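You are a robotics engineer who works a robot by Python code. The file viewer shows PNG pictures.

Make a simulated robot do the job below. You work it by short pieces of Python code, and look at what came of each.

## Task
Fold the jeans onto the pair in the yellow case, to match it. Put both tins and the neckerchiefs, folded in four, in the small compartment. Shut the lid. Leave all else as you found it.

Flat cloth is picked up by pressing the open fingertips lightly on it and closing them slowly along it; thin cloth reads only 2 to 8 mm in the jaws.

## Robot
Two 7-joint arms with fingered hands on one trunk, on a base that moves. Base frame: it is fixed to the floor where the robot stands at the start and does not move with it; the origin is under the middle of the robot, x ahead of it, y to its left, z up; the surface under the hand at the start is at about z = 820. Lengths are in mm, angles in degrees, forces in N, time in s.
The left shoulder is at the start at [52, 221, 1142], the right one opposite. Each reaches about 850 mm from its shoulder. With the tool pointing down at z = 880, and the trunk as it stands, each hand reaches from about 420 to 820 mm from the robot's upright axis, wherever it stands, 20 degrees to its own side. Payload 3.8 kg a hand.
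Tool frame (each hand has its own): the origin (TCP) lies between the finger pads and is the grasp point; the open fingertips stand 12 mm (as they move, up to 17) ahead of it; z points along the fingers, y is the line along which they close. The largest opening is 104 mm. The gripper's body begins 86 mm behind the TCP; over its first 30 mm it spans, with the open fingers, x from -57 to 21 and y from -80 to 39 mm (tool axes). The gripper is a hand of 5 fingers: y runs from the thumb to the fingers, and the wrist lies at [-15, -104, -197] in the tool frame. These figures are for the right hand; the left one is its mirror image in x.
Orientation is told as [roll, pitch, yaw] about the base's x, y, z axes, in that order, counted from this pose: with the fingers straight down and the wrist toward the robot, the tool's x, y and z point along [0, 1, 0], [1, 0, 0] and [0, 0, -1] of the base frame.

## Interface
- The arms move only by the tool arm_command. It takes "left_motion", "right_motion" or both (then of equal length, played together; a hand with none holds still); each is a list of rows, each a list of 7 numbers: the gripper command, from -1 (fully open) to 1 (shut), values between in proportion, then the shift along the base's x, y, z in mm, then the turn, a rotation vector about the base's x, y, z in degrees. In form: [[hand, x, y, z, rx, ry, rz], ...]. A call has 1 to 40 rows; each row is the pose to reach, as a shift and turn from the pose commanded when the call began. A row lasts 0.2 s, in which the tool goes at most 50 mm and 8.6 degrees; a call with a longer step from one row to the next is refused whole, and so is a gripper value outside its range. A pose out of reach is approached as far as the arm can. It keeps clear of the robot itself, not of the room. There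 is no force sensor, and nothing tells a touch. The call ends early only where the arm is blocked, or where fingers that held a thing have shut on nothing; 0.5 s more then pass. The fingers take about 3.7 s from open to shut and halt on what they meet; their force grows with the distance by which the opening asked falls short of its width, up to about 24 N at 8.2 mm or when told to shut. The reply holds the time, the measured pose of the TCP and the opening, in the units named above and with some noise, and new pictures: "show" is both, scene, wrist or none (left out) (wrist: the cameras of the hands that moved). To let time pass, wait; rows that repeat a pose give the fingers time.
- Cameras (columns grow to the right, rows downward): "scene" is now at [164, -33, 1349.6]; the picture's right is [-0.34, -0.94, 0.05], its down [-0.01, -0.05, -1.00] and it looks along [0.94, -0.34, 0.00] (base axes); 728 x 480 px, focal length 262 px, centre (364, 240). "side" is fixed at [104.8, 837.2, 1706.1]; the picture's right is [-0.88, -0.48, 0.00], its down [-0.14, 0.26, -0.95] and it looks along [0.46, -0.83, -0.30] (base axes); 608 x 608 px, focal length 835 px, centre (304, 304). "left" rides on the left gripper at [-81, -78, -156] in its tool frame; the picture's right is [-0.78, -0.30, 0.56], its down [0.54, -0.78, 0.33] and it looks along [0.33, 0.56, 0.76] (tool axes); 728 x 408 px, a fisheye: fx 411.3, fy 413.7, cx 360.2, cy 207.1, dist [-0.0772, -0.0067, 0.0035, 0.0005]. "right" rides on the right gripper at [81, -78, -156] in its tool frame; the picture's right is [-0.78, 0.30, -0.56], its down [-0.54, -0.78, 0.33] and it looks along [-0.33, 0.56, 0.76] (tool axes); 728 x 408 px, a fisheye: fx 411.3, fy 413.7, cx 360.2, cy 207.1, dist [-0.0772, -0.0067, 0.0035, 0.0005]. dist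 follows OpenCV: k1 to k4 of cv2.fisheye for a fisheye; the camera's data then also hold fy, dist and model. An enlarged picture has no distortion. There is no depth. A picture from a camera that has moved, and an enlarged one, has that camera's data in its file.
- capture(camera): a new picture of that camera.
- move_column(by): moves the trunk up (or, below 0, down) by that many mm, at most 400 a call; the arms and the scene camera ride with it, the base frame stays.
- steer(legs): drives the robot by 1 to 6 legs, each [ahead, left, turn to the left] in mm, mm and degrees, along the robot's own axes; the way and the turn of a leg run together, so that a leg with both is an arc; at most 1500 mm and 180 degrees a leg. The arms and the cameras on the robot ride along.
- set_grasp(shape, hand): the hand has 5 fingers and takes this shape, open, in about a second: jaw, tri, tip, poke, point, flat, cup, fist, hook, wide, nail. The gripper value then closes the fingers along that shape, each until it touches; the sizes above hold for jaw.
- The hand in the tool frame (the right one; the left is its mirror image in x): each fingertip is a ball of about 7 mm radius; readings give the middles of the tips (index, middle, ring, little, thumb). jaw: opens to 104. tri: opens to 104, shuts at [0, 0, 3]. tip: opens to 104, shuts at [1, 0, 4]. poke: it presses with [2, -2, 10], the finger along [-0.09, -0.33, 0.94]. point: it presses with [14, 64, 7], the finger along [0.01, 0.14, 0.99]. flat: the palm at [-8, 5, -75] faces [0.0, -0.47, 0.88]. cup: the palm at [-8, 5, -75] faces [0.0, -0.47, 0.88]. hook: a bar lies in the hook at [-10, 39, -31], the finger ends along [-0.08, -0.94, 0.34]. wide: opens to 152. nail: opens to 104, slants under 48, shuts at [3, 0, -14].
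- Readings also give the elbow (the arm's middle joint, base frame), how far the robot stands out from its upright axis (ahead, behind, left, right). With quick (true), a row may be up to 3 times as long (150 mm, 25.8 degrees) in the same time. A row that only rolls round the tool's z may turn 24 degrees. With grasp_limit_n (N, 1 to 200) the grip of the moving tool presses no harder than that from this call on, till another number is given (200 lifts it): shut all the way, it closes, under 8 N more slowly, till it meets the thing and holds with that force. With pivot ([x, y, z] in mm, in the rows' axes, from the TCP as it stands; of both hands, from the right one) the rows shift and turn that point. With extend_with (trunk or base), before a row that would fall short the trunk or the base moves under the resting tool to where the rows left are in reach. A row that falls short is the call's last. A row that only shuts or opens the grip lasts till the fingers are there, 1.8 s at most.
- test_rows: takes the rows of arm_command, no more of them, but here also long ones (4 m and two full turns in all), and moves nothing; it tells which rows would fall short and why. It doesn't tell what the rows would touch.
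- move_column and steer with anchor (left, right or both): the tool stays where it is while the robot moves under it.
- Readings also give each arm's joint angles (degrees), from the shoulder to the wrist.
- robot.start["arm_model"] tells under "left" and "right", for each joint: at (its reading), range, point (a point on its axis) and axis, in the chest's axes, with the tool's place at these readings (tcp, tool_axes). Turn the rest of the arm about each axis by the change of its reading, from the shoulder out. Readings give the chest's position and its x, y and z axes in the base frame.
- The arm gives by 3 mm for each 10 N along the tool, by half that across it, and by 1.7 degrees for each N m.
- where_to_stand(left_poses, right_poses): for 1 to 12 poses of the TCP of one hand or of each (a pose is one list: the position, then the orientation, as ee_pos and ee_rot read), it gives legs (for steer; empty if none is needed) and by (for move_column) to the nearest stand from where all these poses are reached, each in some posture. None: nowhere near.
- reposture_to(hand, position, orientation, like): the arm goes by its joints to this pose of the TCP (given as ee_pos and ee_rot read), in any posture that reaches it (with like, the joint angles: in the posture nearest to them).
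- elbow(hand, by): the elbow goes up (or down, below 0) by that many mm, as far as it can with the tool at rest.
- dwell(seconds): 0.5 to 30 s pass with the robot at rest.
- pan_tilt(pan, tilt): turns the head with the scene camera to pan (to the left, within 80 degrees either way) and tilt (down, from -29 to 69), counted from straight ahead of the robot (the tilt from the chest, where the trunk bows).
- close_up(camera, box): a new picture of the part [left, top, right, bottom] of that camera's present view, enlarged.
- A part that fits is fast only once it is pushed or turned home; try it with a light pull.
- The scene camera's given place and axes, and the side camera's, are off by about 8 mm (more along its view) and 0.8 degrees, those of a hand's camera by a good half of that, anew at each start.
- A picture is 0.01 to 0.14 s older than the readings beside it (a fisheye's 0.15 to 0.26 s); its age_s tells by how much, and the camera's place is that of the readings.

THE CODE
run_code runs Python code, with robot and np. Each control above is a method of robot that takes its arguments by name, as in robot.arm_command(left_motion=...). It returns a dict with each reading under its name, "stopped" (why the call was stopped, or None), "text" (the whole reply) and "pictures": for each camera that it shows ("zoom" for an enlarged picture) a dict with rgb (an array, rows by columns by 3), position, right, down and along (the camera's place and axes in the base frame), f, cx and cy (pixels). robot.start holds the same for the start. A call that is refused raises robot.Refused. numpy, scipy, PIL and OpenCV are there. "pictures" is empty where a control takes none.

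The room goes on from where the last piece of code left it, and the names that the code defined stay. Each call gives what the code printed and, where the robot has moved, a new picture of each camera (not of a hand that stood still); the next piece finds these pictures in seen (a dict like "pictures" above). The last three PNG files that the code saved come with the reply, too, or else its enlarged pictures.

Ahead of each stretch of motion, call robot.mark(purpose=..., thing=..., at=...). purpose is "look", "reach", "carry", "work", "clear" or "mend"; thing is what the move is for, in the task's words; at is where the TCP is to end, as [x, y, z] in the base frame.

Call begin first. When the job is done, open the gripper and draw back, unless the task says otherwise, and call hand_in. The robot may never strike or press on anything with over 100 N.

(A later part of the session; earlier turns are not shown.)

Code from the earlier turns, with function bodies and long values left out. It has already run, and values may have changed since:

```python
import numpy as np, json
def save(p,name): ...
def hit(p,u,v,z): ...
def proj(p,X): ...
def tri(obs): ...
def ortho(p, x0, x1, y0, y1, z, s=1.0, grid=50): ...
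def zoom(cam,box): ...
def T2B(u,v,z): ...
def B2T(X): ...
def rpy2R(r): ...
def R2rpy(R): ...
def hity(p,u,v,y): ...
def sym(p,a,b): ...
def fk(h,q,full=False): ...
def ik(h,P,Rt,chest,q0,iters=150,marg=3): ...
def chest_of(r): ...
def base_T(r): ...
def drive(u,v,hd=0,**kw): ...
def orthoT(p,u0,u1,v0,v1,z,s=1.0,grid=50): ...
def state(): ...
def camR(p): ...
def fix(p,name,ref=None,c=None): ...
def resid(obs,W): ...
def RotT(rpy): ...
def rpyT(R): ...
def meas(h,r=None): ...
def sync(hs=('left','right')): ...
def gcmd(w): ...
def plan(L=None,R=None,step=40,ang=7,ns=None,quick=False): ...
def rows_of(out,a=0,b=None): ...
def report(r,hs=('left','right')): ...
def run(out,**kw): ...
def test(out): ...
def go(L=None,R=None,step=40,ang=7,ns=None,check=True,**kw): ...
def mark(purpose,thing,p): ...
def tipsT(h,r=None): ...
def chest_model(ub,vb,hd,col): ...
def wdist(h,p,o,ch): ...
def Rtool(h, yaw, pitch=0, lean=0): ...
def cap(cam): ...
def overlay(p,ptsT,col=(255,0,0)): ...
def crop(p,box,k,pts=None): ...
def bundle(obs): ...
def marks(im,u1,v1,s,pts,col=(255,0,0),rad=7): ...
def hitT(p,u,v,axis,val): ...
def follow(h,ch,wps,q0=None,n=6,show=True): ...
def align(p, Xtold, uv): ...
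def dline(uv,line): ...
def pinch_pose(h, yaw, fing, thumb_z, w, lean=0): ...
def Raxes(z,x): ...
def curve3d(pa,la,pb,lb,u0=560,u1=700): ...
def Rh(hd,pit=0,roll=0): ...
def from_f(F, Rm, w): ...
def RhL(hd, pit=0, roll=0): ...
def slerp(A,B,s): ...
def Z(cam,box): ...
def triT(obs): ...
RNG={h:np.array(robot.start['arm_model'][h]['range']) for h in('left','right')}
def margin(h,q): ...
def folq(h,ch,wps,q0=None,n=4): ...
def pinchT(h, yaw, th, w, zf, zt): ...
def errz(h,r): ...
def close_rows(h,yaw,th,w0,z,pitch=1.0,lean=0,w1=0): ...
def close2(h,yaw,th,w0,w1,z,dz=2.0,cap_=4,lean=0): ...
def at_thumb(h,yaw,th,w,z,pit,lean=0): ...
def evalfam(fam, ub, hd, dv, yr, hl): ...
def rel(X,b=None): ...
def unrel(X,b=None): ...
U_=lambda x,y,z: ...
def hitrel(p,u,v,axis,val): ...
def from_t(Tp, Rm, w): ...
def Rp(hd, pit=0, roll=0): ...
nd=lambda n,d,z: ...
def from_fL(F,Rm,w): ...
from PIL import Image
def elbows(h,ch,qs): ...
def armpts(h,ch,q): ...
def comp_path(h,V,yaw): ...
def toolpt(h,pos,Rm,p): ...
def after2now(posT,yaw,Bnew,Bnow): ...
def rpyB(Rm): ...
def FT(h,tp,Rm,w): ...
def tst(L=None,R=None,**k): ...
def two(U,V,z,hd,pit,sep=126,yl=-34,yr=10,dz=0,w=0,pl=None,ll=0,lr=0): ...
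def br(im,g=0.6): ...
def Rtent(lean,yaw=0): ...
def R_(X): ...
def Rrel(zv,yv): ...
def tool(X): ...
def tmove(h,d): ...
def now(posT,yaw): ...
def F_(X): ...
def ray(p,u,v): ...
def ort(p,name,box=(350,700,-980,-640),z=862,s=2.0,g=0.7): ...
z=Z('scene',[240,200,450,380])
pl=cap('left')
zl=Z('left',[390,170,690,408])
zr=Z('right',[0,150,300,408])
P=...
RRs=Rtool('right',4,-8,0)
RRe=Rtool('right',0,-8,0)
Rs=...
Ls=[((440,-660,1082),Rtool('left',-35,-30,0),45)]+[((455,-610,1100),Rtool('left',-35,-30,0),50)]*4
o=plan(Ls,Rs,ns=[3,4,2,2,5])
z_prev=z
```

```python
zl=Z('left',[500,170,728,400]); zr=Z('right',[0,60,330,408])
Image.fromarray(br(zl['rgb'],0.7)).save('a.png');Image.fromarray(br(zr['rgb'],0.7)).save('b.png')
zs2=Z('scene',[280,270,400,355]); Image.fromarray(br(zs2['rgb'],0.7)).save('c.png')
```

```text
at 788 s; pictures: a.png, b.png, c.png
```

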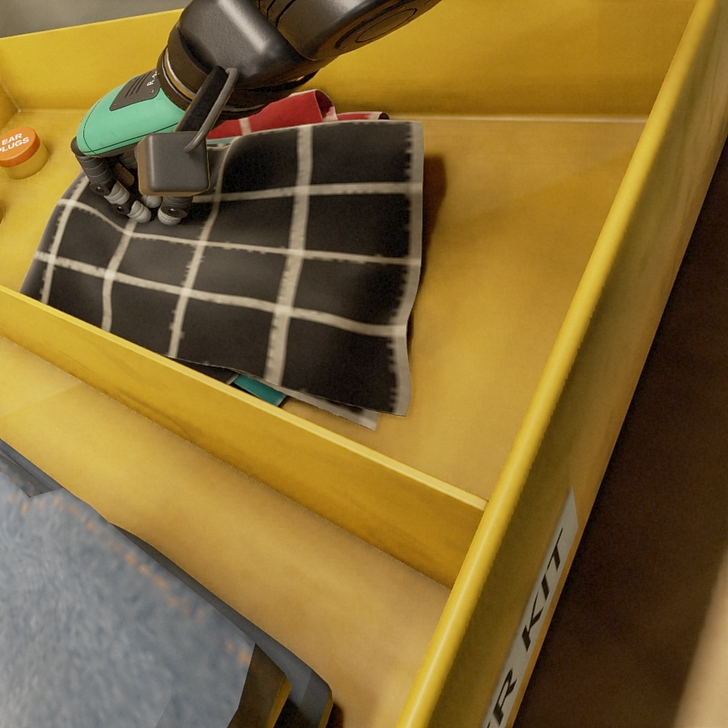

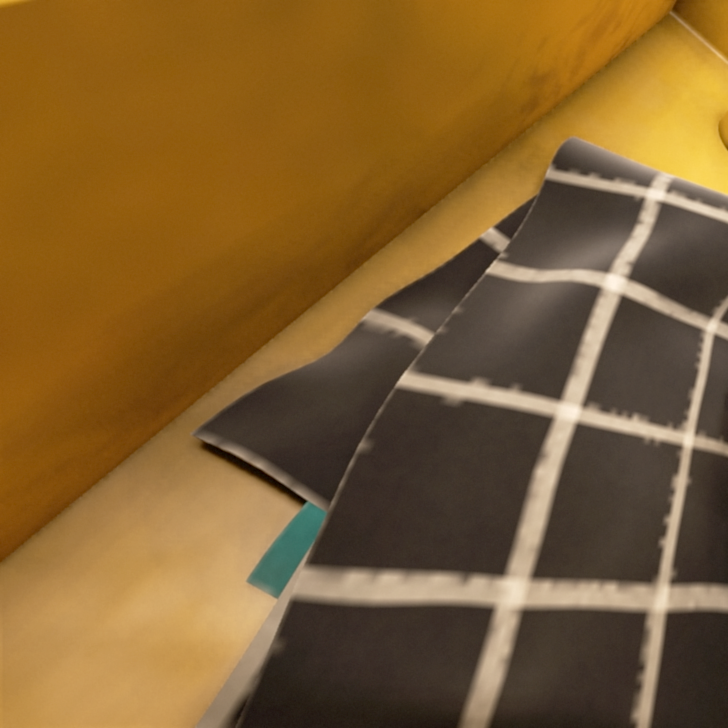

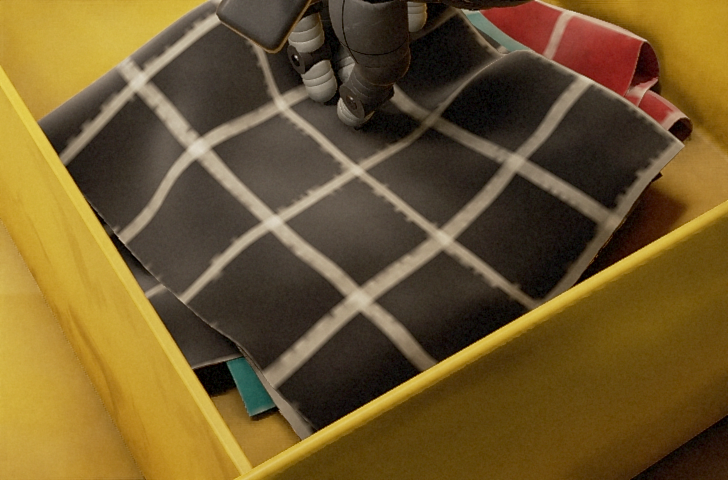

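```python
print('top corner',hitT(zl,407,416,2,835),'3rd',hitT(zl,374,430,2,830),'bottom',hitT(zr,196,435,2,839))
for k,a,b,c in (('L7A',(283,310),(513,591),(360,299)),('L6A',(186,292),(569,413),(274,220)),('L5A',(110,275),(615,283),(198,147)),('L4A',(51,259),(655,192),(137,79)),('L7B',(296,254),(660,597),(444,239)),('L6B',(201,243),(689,441),(358,171))):
    print(k,[np.round(x,1) for x in triT([(zl,*a),(zr,*b),(zs2,*c)])])
print('right corner',triT([(zl,422,122),(zs2,684,143)]))
print('green corner',triT([(zr,247,580),(zs2,252,417)]))
```

```text
top corner [ 378.5 -740.5  835. ] 3rd [ 387.3 -729.1  830. ] bottom [ 450.9 -693.6  839. ]
L7A [array([ 441.3, -777.5,  836.6]), array([1.9, 0.6, 1.4])]
L6A [array([ 489.6, -765.8,  843.9]), array([2.5, 1.3, 1.4])]
L5A [array([ 535.8, -755.1,  854. ]), array([3. , 2.9, 0.3])]
L4A [array([ 577.3, -747.2,  865.8]), array([2.8, 3.6, 0.8])]
L7B [array([ 452.2, -824.1,  831.5]), array([2.4, 1.6, 1.4])]
L6B [array([ 505. , -814.9,  832. ]), array([1.9, 1.5, 1.2])]
right corner (array([ 416.8, -918. ,  862.1]), array([1.8, 1.8]))
green corner (array([ 428. , -721.7,  824.8]), array([1.1, 1.1]))
at 788 s; pictures: none, as the robot has not moved
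```

```python
print(tipsT('right'))
print('thumb',triT([(zl,170,214),(zs2,353,113)]),'index',triT([(zl,141,214),(zs2,321,88)]))
tp=tipsT('right')
for p in (zl,zs2):
    print([np.round(proj(p,T2B(*t))[0]) for t in (tp[0],tp[4])])
for k,a,b,c in (('L7A',(283,310),(513,591),(360,299)),('L6A',(186,292),(569,413),(274,220)),('L6B',(201,243),(689,441),(358,171))):
    print(k,triT([(zl,*a),(zs2,*c)]),triT([(zl,*a),(zr,*b)]),triT([(zr,*b),(zs2,*c)]))
pr=cap('right'); print([np.round(proj(pr,T2B(*t))[0]) for t in (tp[0],tp[4])])
```

```text
[[ 545.4 -817.3  854.4]
 [ 545.5 -835.   853.5]
 [ 546.  -850.4  856.2]
 [ 547.1 -866.5  868.5]
 [ 526.2 -823.8  851.7]]
thumb (array([ 522.3, -822. ,  849.7]), array([0.5, 0.5])) index (array([ 542.5, -817.3,  850.3]), array([0.3, 0.3]))
[array([135., 210.]), array([165., 210.])]
[array([317.,  78.]), array([352., 102.])]
L7A (array([ 437. , -774.1,  843.5]), array([1.1, 1.1])) (array([ 441.7, -779.1,  831.3]), array([0.4, 0.4])) (array([ 441.8, -777.4,  838.1]), array([0., 0.]))
L6A (array([ 482.8, -761.9,  852.4]), array([1.4, 1.4])) (array([ 491.4, -767.1,  838.1]), array([1.5, 1.5])) (array([ 490.2, -765.8,  845.3]), array([0.4, 0.4]))
L6B (array([ 498.6, -809.8,  839.9]), array([0.7, 0.7])) (array([ 511. , -822.2,  818.6]), array([0.4, 0.4])) (array([ 505.6, -814.9,  832.8]), array([1., 1.]))
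[array([346., 264.]), array([343., 306.])]
at 788 s; pictures: none, as the robot has not moved
```

```python
s1=Z('side',[270,370,430,500]); Image.fromarray(br(s1['rgb'],0.7)).save('a.png')
r=state(); ch=chest_of(r); q0=r['right_joint angles']
for yaw,pit in ((0,20),(10,20),(10,15),(20,20),(0,25),(10,25)):
    Rm=Rtool('right',yaw,pit,0)
    w,m,qs=folq('right',ch,[((500,-810,900),Rtool('right',yaw/2,0,0)),((410,-775,890),Rm),((390,-772,837),Rm),((413,-740,838),Rm)],q0)
    print(yaw,pit,round(w,1),round(m),qs[-2],qs[-1],np.round(B2T(armpts('right',ch,qs[-2])[3])) )
print(RNG['right'])
print(hitT(zs2,660,177,2,845))
```

```text
0 20 0.3 21 [ 117   27 -126   99   89  -49   47] [ 115   21 -124   94   91  -50   48] [-295. -906. 1210.]
10 20 0.3 21 [ 117   27 -126   99   93  -47   34] [ 115   21 -124   93   95  -48   35] [-295. -906. 1210.]
10 15 0.3 20 [ 118   30 -127  103   86  -42   40] [ 116   23 -125   98   87  -43   41] [-311. -909. 1213.]
20 20 0.3 22 [ 116   28 -125   97   97  -46   21] [ 114   21 -123   92   98  -47   22] [-299. -908. 1206.]
0 25 0.3 22 [ 115   25 -125   94   96  -53   41] [ 114   18 -123   89   98  -54   42] [-284. -904. 1203.]
10 25 0.3 22 [ 115   25 -125   94   99  -52   29] [ 114   18 -123   88  100  -53   30] [-284. -904. 1203.]
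[[ -66.  170.]
 [ -23.  147.]
 [-147.  147.]
 [   2.  144.]
 [-164.  164.]
 [-115.  115.]
 [-172.  172.]]
[ 421.4 -911.3  845. ]
at 788 s; pictures: a.png
```

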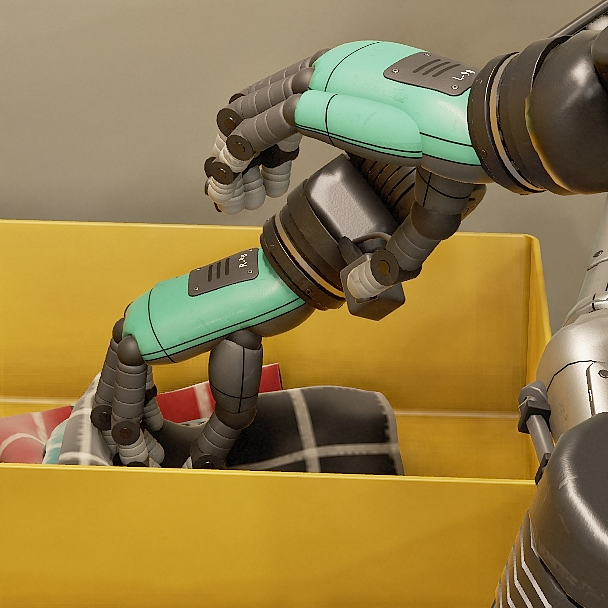

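```python
pos,Rm=meas('right')
C=[]
for nm,(u,v),V in (('thumb ip',(256,415),-822),('thumb base',(264,345),-822),('palm',(300,330),-838),('palm2',(316,310),-838),('ring',(340,305),-838),('wrist',(375,270),-838),('cam',(402,305),-745),('cam2',(360,320),-745),('idx tip',(138,462),-817)):
    X=hitT(s1,u,v,1,V); t=Rm.T@(T2B(*X)-pos); C.append((nm,t)); print(nm,np.round(X),np.round(t))
for pit in (15,20,25):
    Rn=Rtool('right',5,pit,0)
    print(pit,[(nm,np.round(toolpt('right',(388,-772,837),Rn,t))[[0,2]].tolist()) for nm,t in C])
print(np.round(armpts('right',ch,[117,27,-126,99,89,-49,47])))
```

```text
thumb ip [ 486. -822.  893.] [  2. -45. -43.]
thumb base [ 482. -822.  935.] [  2. -43. -85.]
palm [ 463. -838.  937.] [-14. -62. -89.]
palm2 [ 455. -838.  949.] [ -14.  -68. -102.]
ring [ 442. -838.  952.] [ -14.  -81. -107.]
wrist [ 424. -838.  973.] [ -13.  -96. -131.]
cam [ 411. -745.  998.] [  80. -104. -157.]
cam2 [ 432. -745.  989.] [  80.  -85. -145.]
idx tip [ 549. -817.  866.] [ 7. 14. -7.]
15 [('thumb ip', [356.0, 891.0]), ('thumb base', [368.0, 930.0]), ('palm', [353.0, 939.0]), ('palm2', [350.0, 954.0]), ('ring', [339.0, 962.0]), ('wrist', [331.0, 988.0]), ('cam', [321.0, 1016.0]), ('cam2', [337.0, 999.0]), ('idx tip', [403.0, 841.0])]
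20 [('thumb ip', [361.0, 893.0]), ('thumb base', [376.0, 932.0]), ('palm', [362.0, 942.0]), ('palm2', [360.0, 957.0]), ('ring', [350.0, 965.0]), ('wrist', [344.0, 993.0]), ('cam', [337.0, 1020.0]), ('cam2', [351.0, 1003.0]), ('idx tip', [403.0, 839.0])]
25 [('thumb ip', [366.0, 895.0]), ('thumb base', [385.0, 932.0]), ('palm', [371.0, 944.0]), ('palm2', [371.0, 959.0]), ('ring', [362.0, 968.0]), ('wrist', [358.0, 996.0]), ('cam', [353.0, 1023.0]), ('cam2', [366.0, 1005.0]), ('idx tip', [403.0, 838.0])]
[[ -47. -672. 1141.]
 [ -76. -734. 1141.]
 [ -26. -802. 1166.]
 [ 115. -946. 1210.]
 [ 208. -909. 1166.]
 [ 361. -788. 1059.]
 [ 378. -788. 1007.]]
at 788 s; pictures: none, as the robot has not moved
```

```python
Ra=Rtool('right',10,20,0); Rb=Rtool('right',3,20,0)
Rs=[((533,-822,890),Rtool('right',1,-5,0),4),((460,-795,905),Rtool('right',6,10,0),4),((402,-777,880),Ra,4),((396,-775,853),Ra,4),((396,-775,839),Ra,4),((404,-759,839),Rtool('right',6.5,20,0),4)]
o=plan(None,Rs,ns=[2,3,3,2,2,3])
if test(o):
    mark('mend','black neckerchief',(404,-759,839))
    r=run(o); print(r['right_fingertips'])
    zs=Z('scene',[260,230,440,370]); save(zs,'a.png')
    b=Z('left',[500,170,728,400]); Image.fromarray(br(b['rgb'],0.7)).save('b.png')
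    Image.fromarray(br(np.hstack([orthoT(zl,330,680,-980,-660,840,1.6,50),orthoT(b,330,680,-980,-660,840,1.6,50)]),0.75)).save('o.png')
```

```text
test 15 rows: every row is in reach
t 791.2 rows 15
right T [ 402.8 -759.7  843.2] rpy [-0.1 19.4  6.5] err [-1.2 -0.7  4.2] w 4.7 elbow [ 123.7 -936.8 1209. ] q [ 116   25 -124   96   92  -48   39]
[[5.5, 6.4, 3.2], [-10.7, 5.5, 3.6], [-27.6, 9.2, 0.0], [-42.8, 12.2, -10.5], [0.0, -10.5, 3.4]]
at 792 s; pictures: scene, right, side, a.png, b.png, o.png
```

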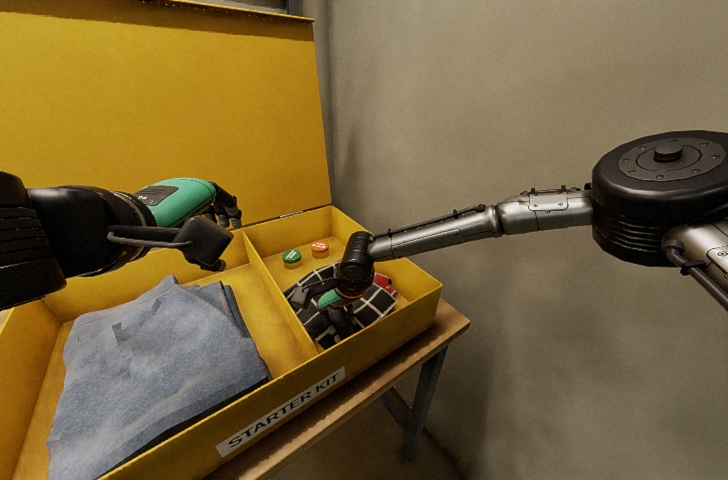

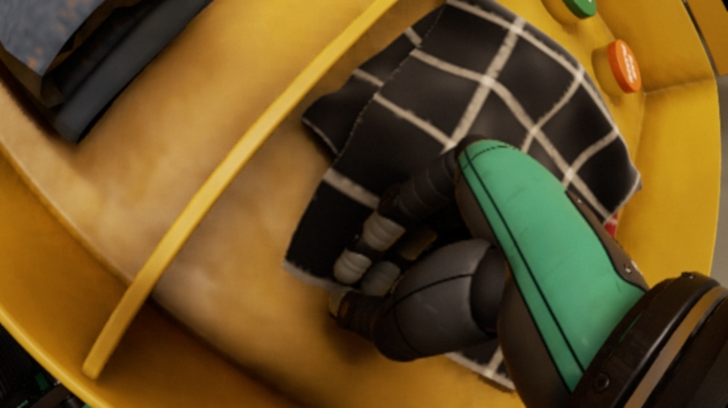

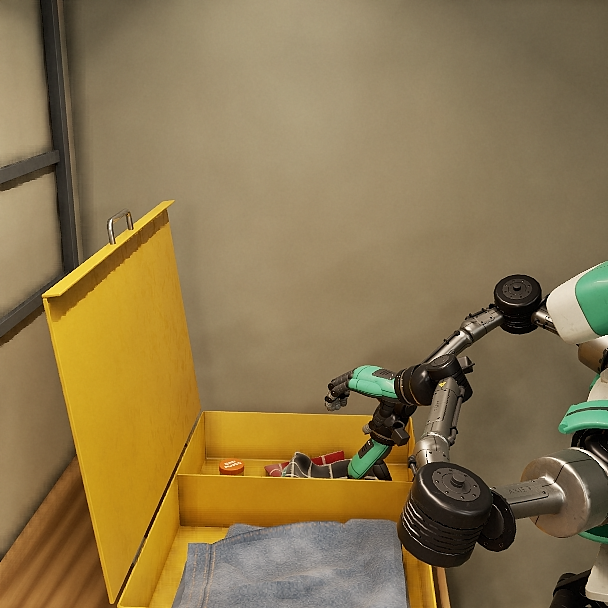

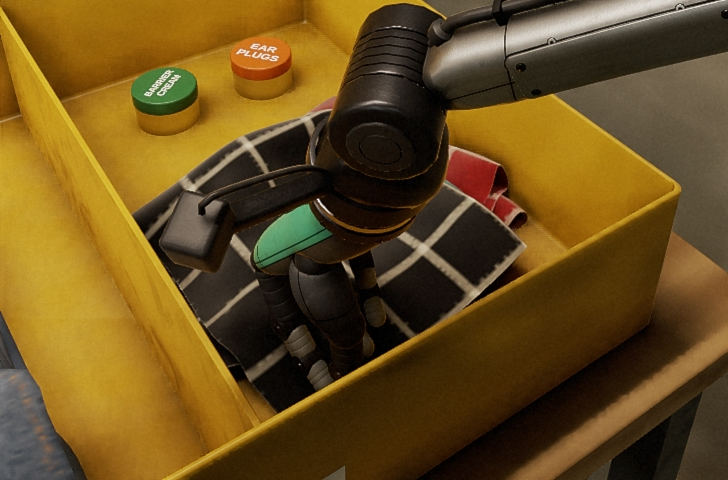

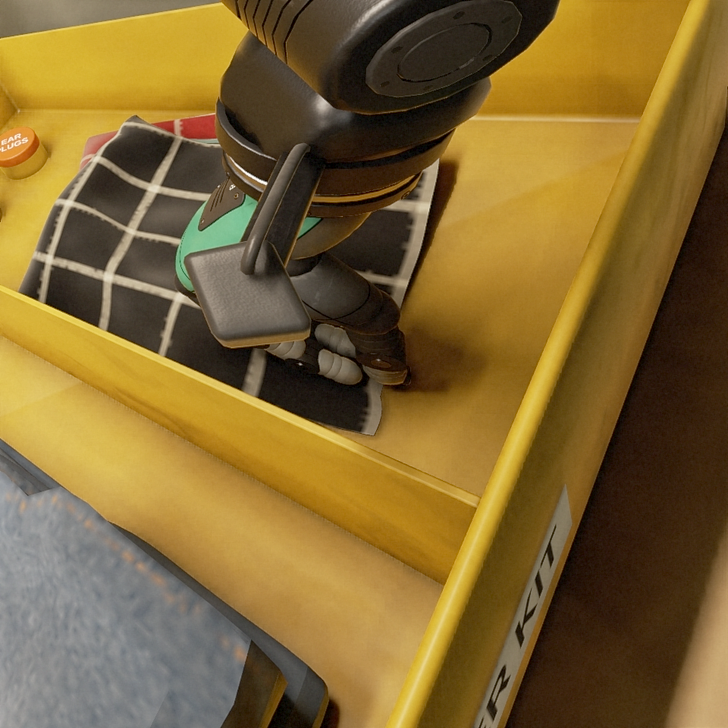

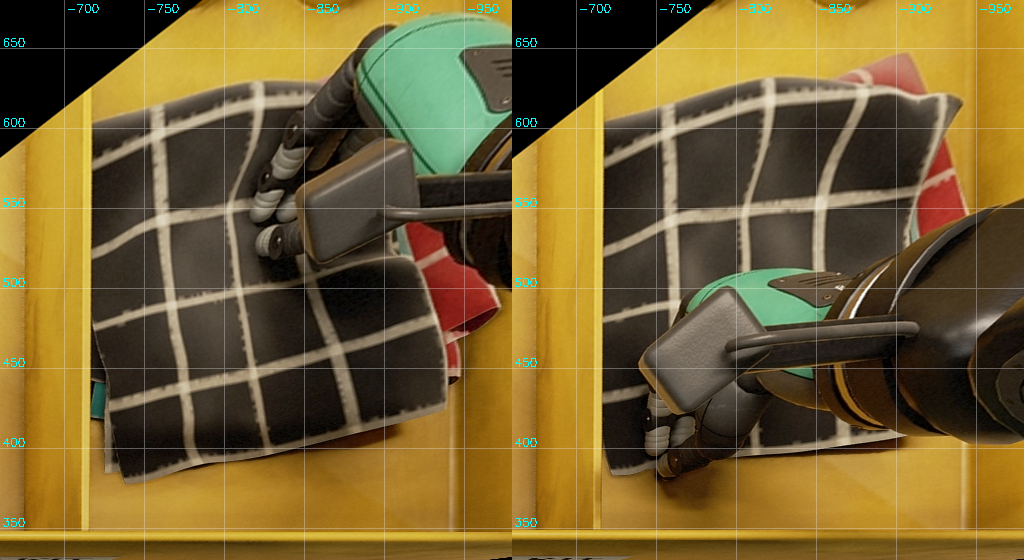

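```python
zr=Z('right',[240,70,420,310]); Image.fromarray(br(zr['rgb'],0.6)).save('a.png')
zl2=Z('left',[570,270,650,350]); Image.fromarray(br(zl2['rgb'],0.7)).save('b.png')
pr=cap('right'); ort(pr,'c.png',box=(330,680,-980,-640),z=835,g=0.6)
```

```text
at 792 s; pictures: a.png, b.png, c.png
```

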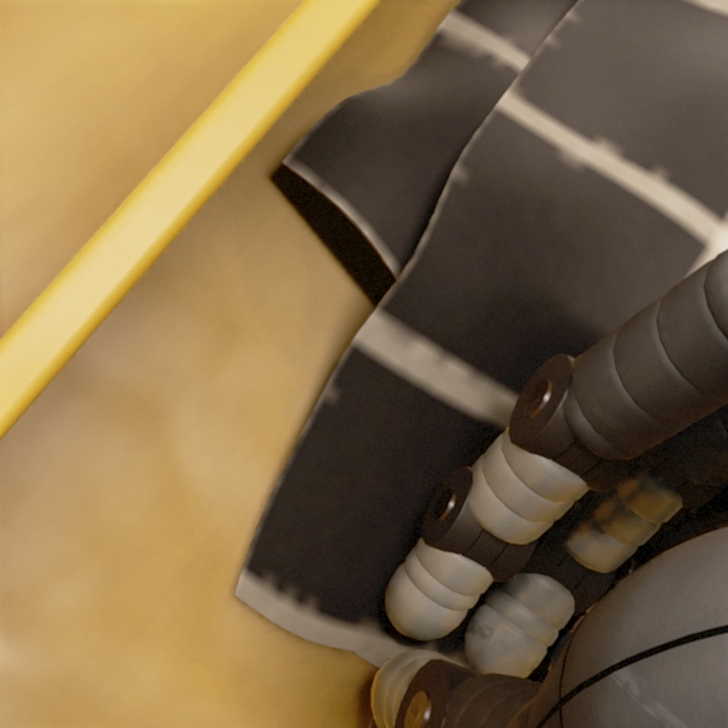

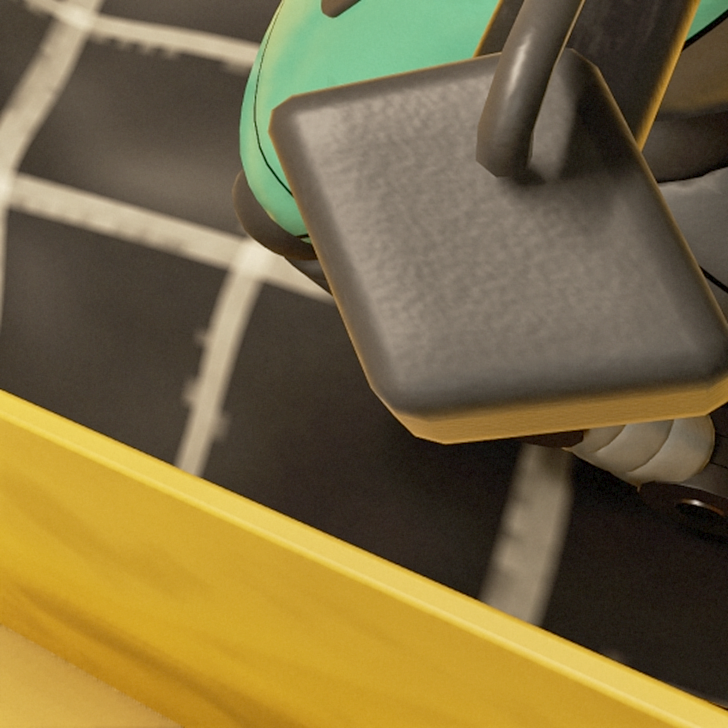

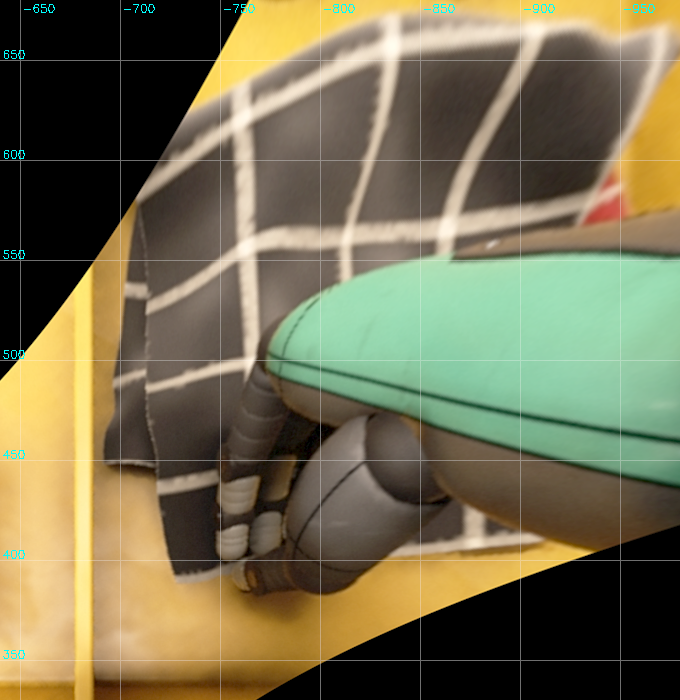

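```python
mark('mend','black neckerchief',(426,-745,843))
r=go(R=[((413,-751,841.5),Rtool('right',4,20,0),4),((426,-745,843),Rtool('right',2,19,0),4)],ns=[2,3])
print(r['right_fingertips'])
pr=cap('right'); ort(pr,'c.png',box=(330,680,-980,-640),z=835,g=0.6)
zs=Z('scene',[260,230,440,370]); save(zs,'a.png')
```

```text
test 5 rows: every row is in reach
t 793.1 rows 5
right T [ 423.8 -744.7  847.8] rpy [-0.1 18.5  1.9] err [-2.2  0.3  4.8] w 4.7 elbow [ 138.5 -921.7 1208.1] q [ 115   21 -123   92   92  -49   44]
[[6.1, 10.1, 3.2], [-10.0, 10.9, 3.6], [-27.3, 9.9, 1.2], [-42.8, 12.2, -10.5], [0.0, -10.5, 3.4]]
at 793 s; pictures: scene, right, side, c.png, a.png
```

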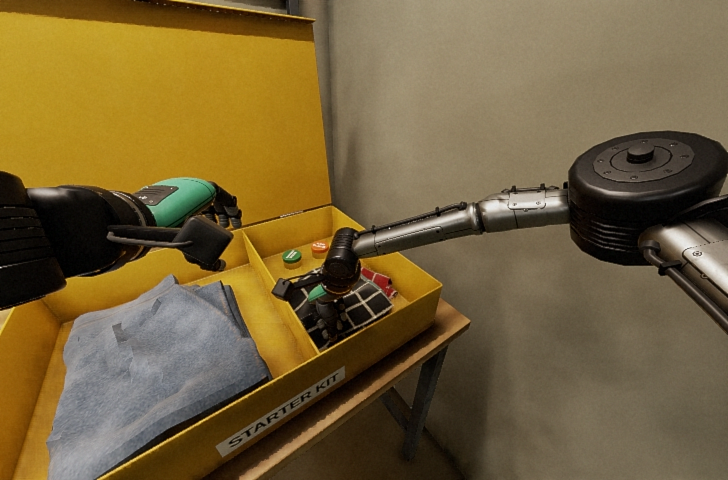

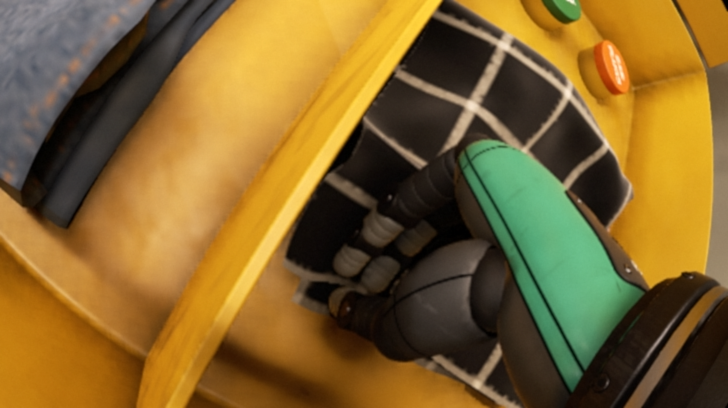

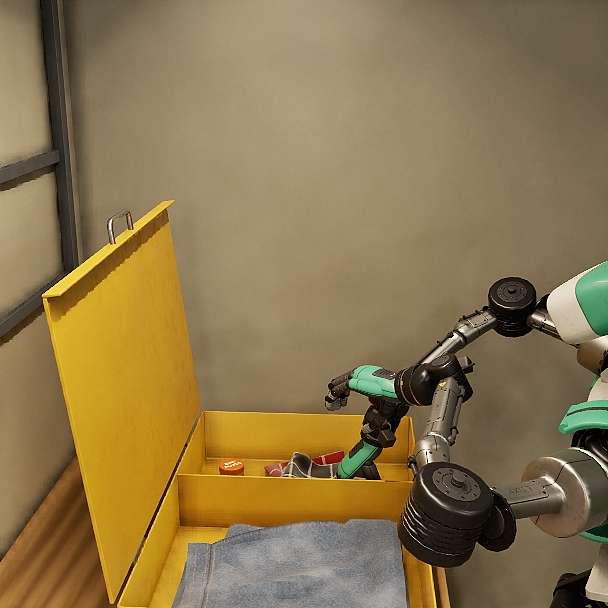

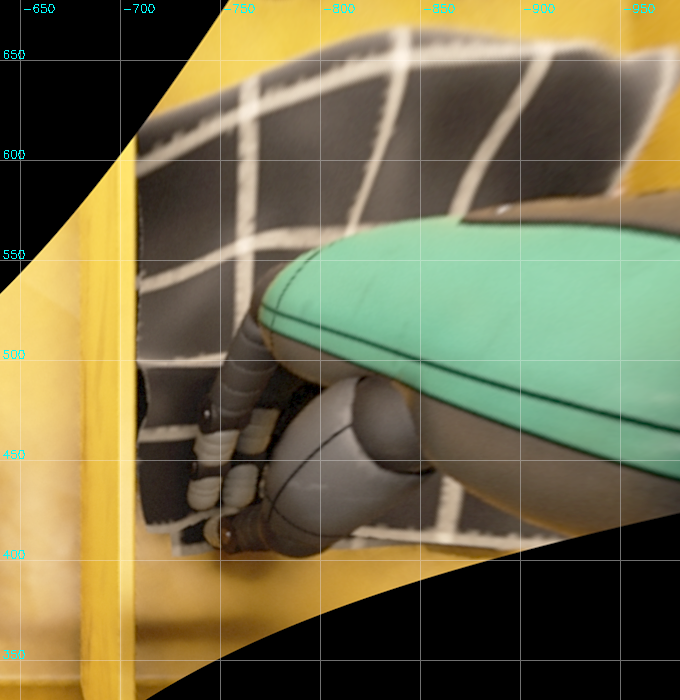

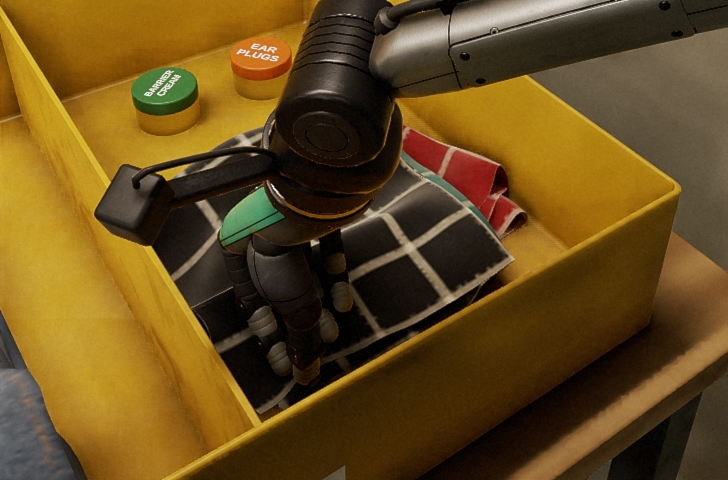

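```python
mark('clear','black neckerchief',(470,-790,1070))
r=go(R=[((425,-746,872),Rtool('right',2,17,0),6),((445,-765,965),Rtool('right',2,2,0),24),((470,-790,1070),Rtool('right',2,-20,0),44)],ns=[2,3,4])
zs=Z('scene',[260,230,440,370]); save(zs,'a.png')
zl=Z('left',[480,150,728,400]); Image.fromarray(br(zl['rgb'],0.7)).save('b.png')
zr=Z('right',[0,150,300,408]); Image.fromarray(br(zr['rgb'],0.7)).save('c.png')
```

```text
test 9 rows: every row is in reach
t 795.6 rows 9
right T [ 468.6 -790.5 1070.4] rpy [  0.2 -19.9   2. ] err [-1.4 -0.5  0.4] w 42.8 elbow [  23.8 -977.6 1270.1] q [ 135   43 -118  112   65  -38   62]
at 796 s; pictures: scene, right, side, a.png, b.png, c.png
```

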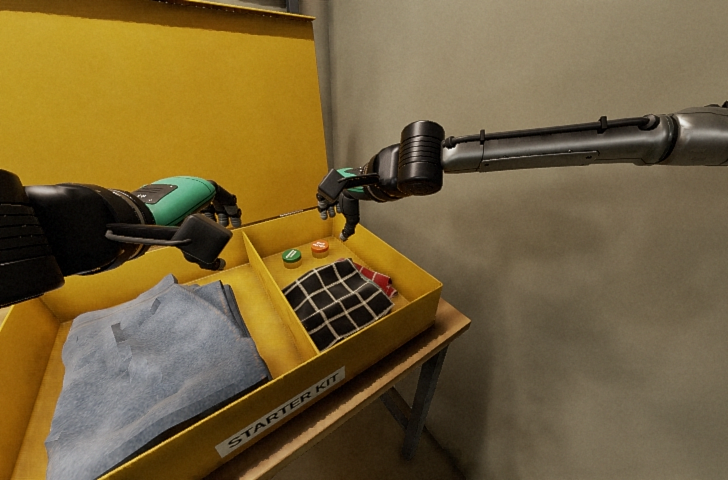

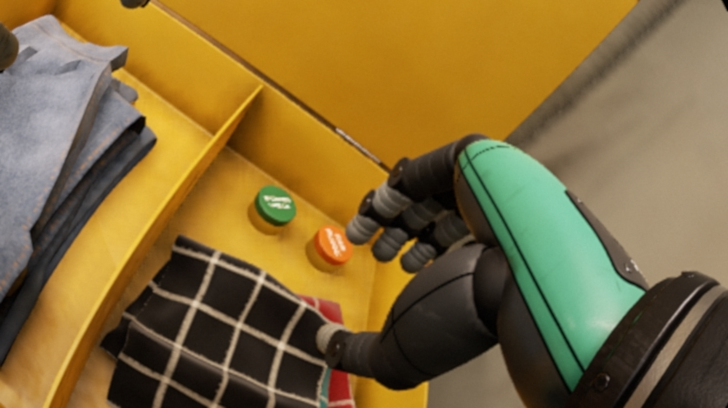

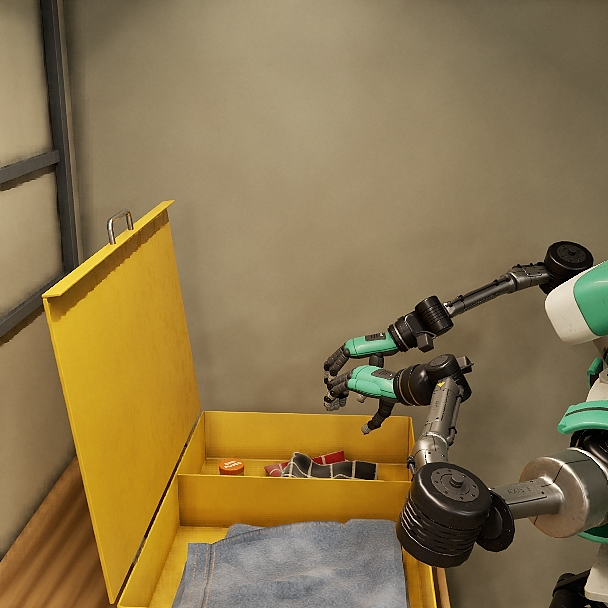

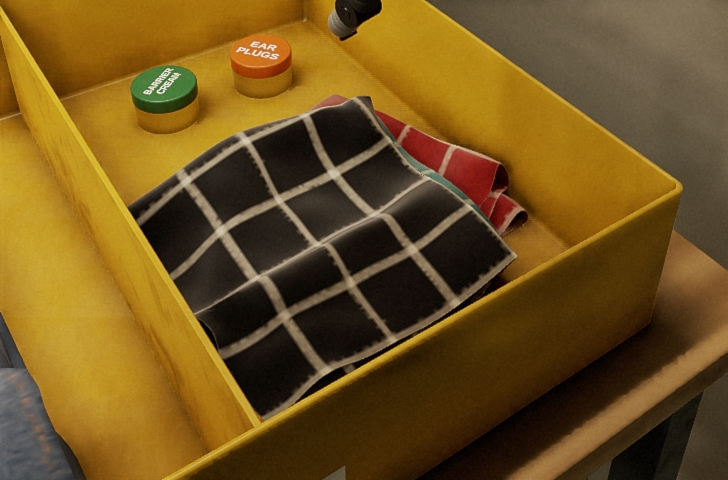

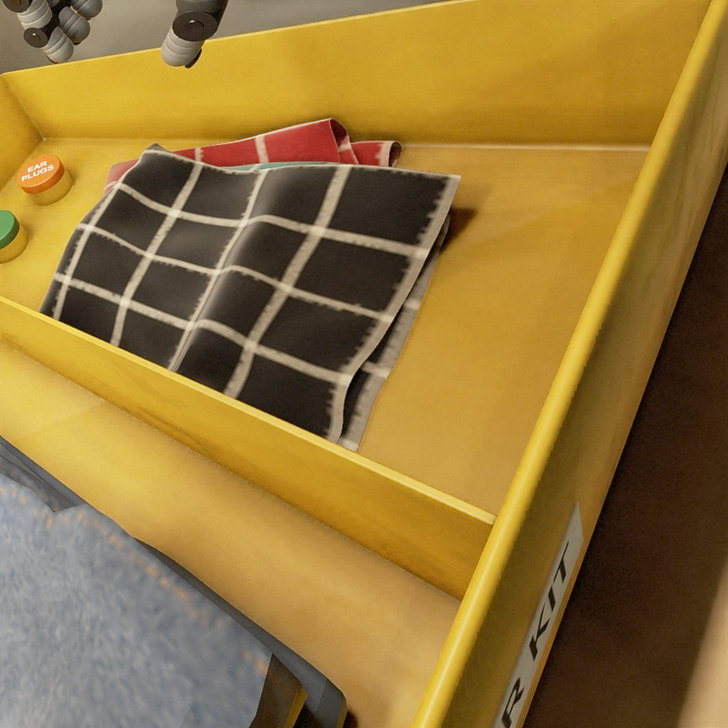

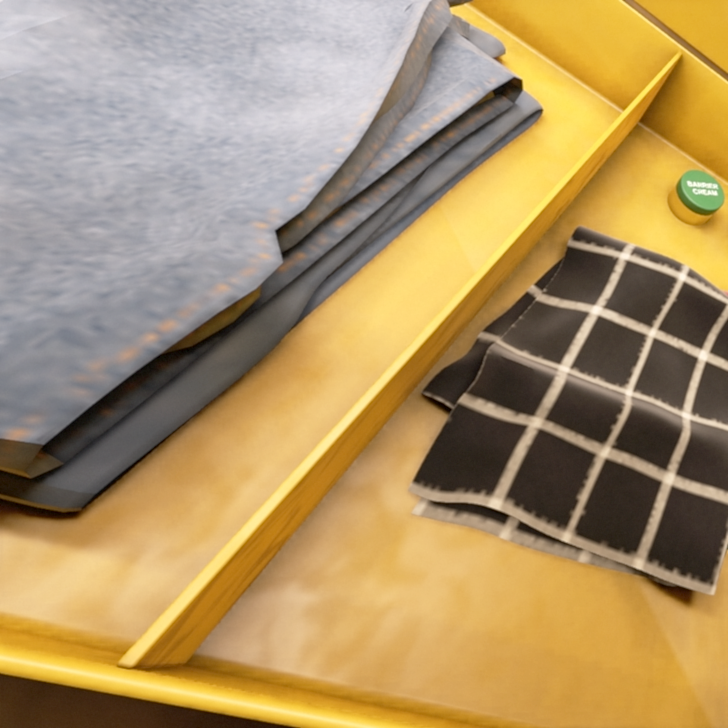

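```python
print('top',hitT(zr,413,487,2,838),'3rd',hitT(zr,415,512,2,831),'bottom',hitT(zr,423,393,2,839),'fold left',hitT(zr,578,228,2,850))
print('right corner',triT([(zr,716,594),(zl,460,176),(zs,517,257)]),'fold right',triT([(zl,156,144),(zs,369,97)]))
hl=Z('left',[40,0,160,90]); Image.fromarray(br(hl['rgb'],0.8)).save('a.png')
hs=Z('side',[85,185,185,285]); Image.fromarray(br(hs['rgb'],0.8)).save('b.png')
ls=Z('side',[20,180,260,608]); Image.fromarray(br(ls['rgb'],0.8)).save('c.png')
```

```text
top [ 416.1 -717.9  838. ] 3rd [ 408.  -726.4  831. ] bottom [ 458.1 -691.2  839. ] fold left [ 611.3 -704.7  850. ]
right corner (array([ 411.6, -914. ,  842. ]), array([4.1, 4.9, 2.8])) fold right (array([ 575.1, -895.3,  884.4]), array([0.5, 0.5]))
at 796 s; pictures: a.png, b.png, c.png
```

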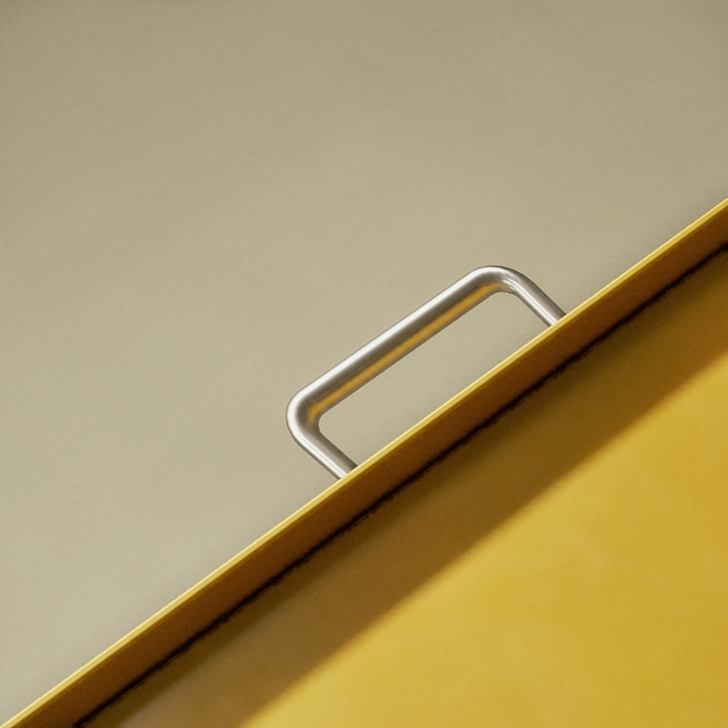

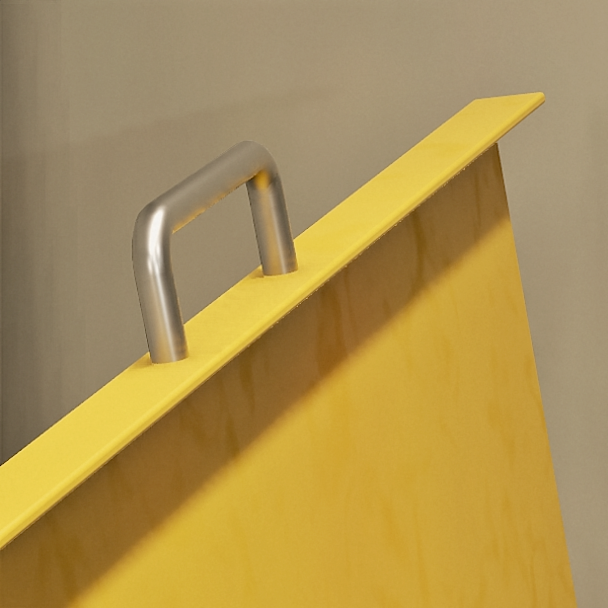

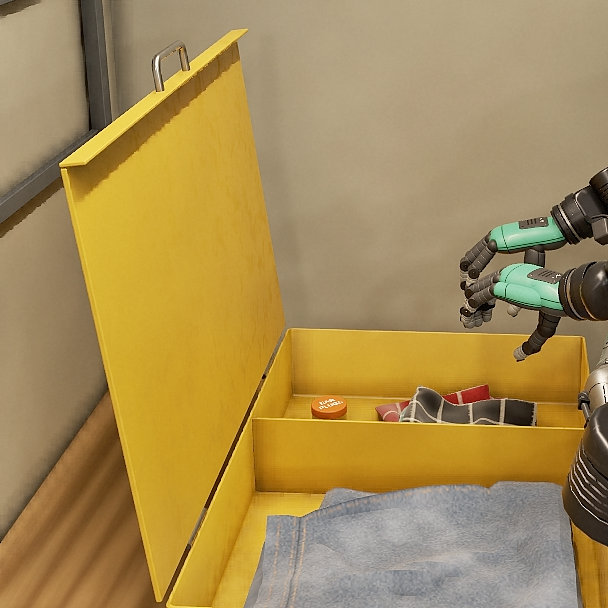

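```python
j1=Z('scene',[20,250,300,480]); Image.fromarray(br(j1['rgb'],0.85)).save('a.png')
j2=Z('side',[140,480,440,608]); Image.fromarray(br(j2['rgb'],0.85)).save('b.png')
ps=cap('scene'); ort(ps,'c.png',box=(300,820,-980,-250),z=885,s=1.2,g=0.85)
```

```text
at 796 s; pictures: a.png, b.png, c.png
```

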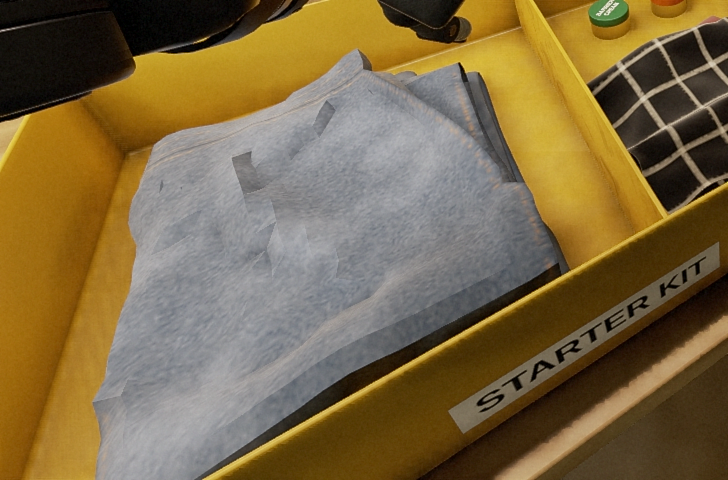

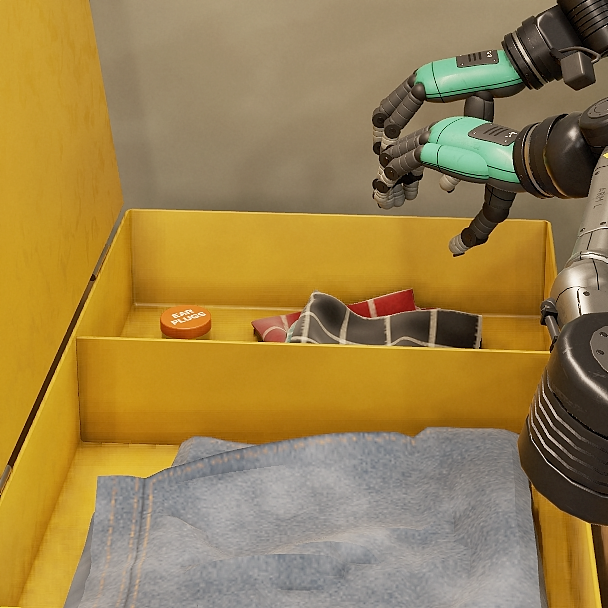

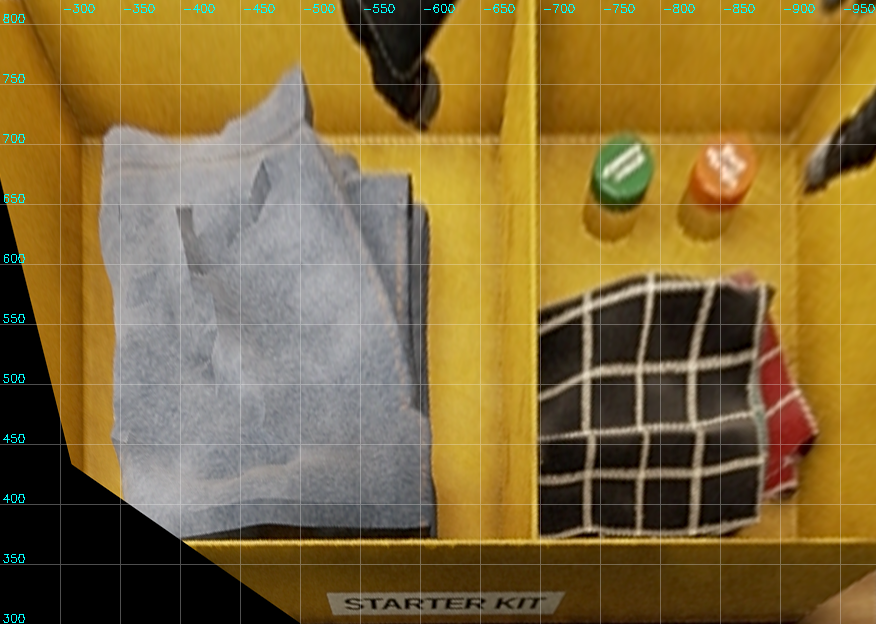

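```python
print('waist corner',triT([(j1,358,50),(j2,98,477)]))
A=triT([(hl,304,415),(hs,154,220)]);B=triT([(hl,497,279),(hs,257,160)]); print('bar',A,B)
print('leg bases',hitT(hs,168,358,1,A[0][1]),hitT(hs,279,270,1,B[0][1]))
print('lip at right end',hitT(hs,476,99,1,-950),hitT(hs,543,94,1,-950))
h2=Z('left',[380,80,520,220]); Image.fromarray(br(h2['rgb'],0.8)).save('a.png')
h3=Z('scene',[255,185,355,235]); Image.fromarray(br(h3['rgb'],0.8)).save('b.png')
h4=Z('right',[300,100,420,190]); Image.fromarray(br(h4['rgb'],0.8)).save('c.png')
```

```text
waist corner (array([ 729.1, -505.4,  903.8]), array([0.1, 0.1]))
bar (array([ 843.6, -568.1, 1443.2]), array([0.7, 0.7])) (array([ 842.5, -666. , 1441.9]), array([0.8, 0.8]))
leg bases [ 842.2 -568.1 1407. ] [ 838.7 -666.  1409.9]
lip at right end [ 848.3 -950.  1408. ] [ 825.5 -950.  1409.9]
at 796 s; pictures: a.png, b.png, c.png
```

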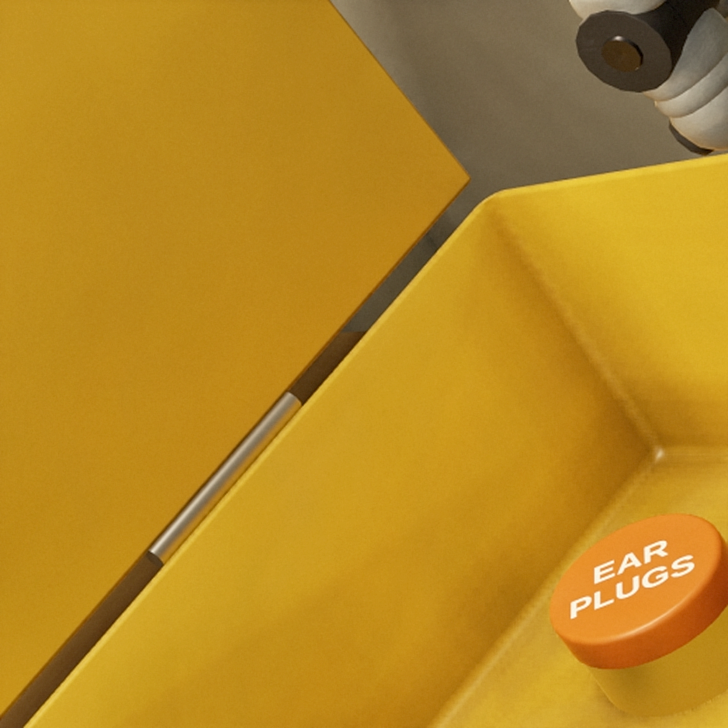

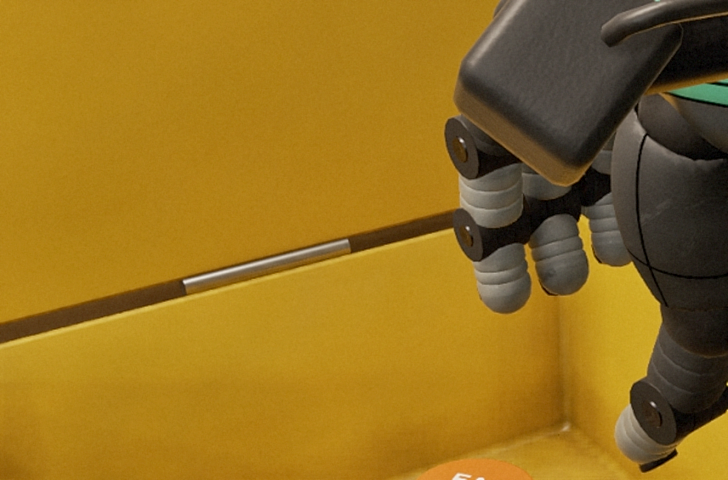

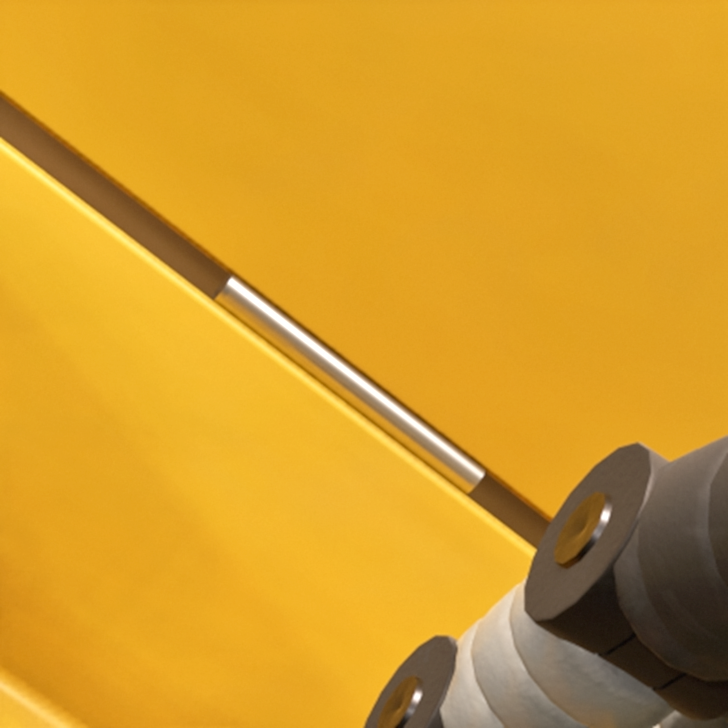

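```python
H1=triT([(h2,155,556),(h3,185,288),(h4,223,288)]);H2=triT([(h2,296,398),(h3,350,246),(h4,477,484)]); print(H1,H2)
h5=Z('scene',[70,230,170,280]); Image.fromarray(br(h5['rgb'],0.8)).save('a.png')
h6=Z('left',[190,330,290,408]); Image.fromarray(br(h6['rgb'],0.8)).save('b.png')
print('front right rim corner',triT([(zs,680,186),(j2,549,222)]))
print('divider front top',triT([(zs,259,423),(zl,493,519),(zr,122,665)]))
print('divider back top',triT([(zr,682,54),(j2,78,338)]))
print('bar dia',np.linalg.norm(hitT(hs,149,358,1,-568)-hitT(hs,187,354,1,-568)))
print(state()['text'])
```

```text
(array([ 807.9, -794.8,  942.8]), array([4.5, 5.6, 9.9])) (array([ 804.9, -866.2,  944.2]), array([ 4.9,  5.6, 10.2]))
front right rim corner (array([ 332. , -958. ,  940.9]), array([1.9, 1.9]))
divider front top (array([ 337.3, -682. ,  933.2]), array([2.2, 3.7, 2.5]))
divider back top (array([ 785.5, -681.9,  944.5]), array([8.9, 8.9]))
bar dia 10.314261611595434
time: 795.6
left_ee_pos: [669.1, -361.3, 1100.4]
left_ee_rot: [-0.2, -30.0, -10.1]
left_width: 48.7
left_shape: jaw
left_fingertips: [[-6.1, 32.1, 3.9], [10.8, 31.7, 4.3], [27.8, 32.8, 1.1], [41.3, 33.4, -12.0], [0.4, -32.9, 3.1]]
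left_joint angles: [112.7, 65.5, -86.7, 141.2, 43.1, -70.6, 75.2]
left_elbow: [382.0, -1.8, 1180.1]
right_ee_pos: [758.8, -518.4, 1070.4]
right_ee_rot: [0.2, -19.9, 27.0]
right_width: 42.8
right_shape: jaw
right_fingertips: [[6.3, 27.4, 4.4], [-11.1, 29.1, 4.0], [-27.7, 29.7, 0.1], [-42.9, 31.5, -11.7], [-0.6, -29.8, 3.1]]
right_joint angles: [135.3, 42.7, -118.4, 112.1, 65.4, -37.9, 61.9]
right_elbow: [434.7, -876.0, 1270.1]
right joints allow a turn about the tool's z of: [150.0, -10.0]
trunk travel left (down, up): [-220.0, 236.0]
robot x, y, heading: [186.8, -479.0, 0.0]
stands out: [630.0, 380.0, 530.0, 470.0]
chest position: [200.7, -477.7, 1147.3]
chest axes: [[0.9892, 0.0026, -0.1467], [-0.0026, 1.0, 0.0002], [0.1467, 0.0001, 0.9892]]
head pan, tilt: [-10.0, 24.1]
at 796 s; pictures: a.png, b.png
```

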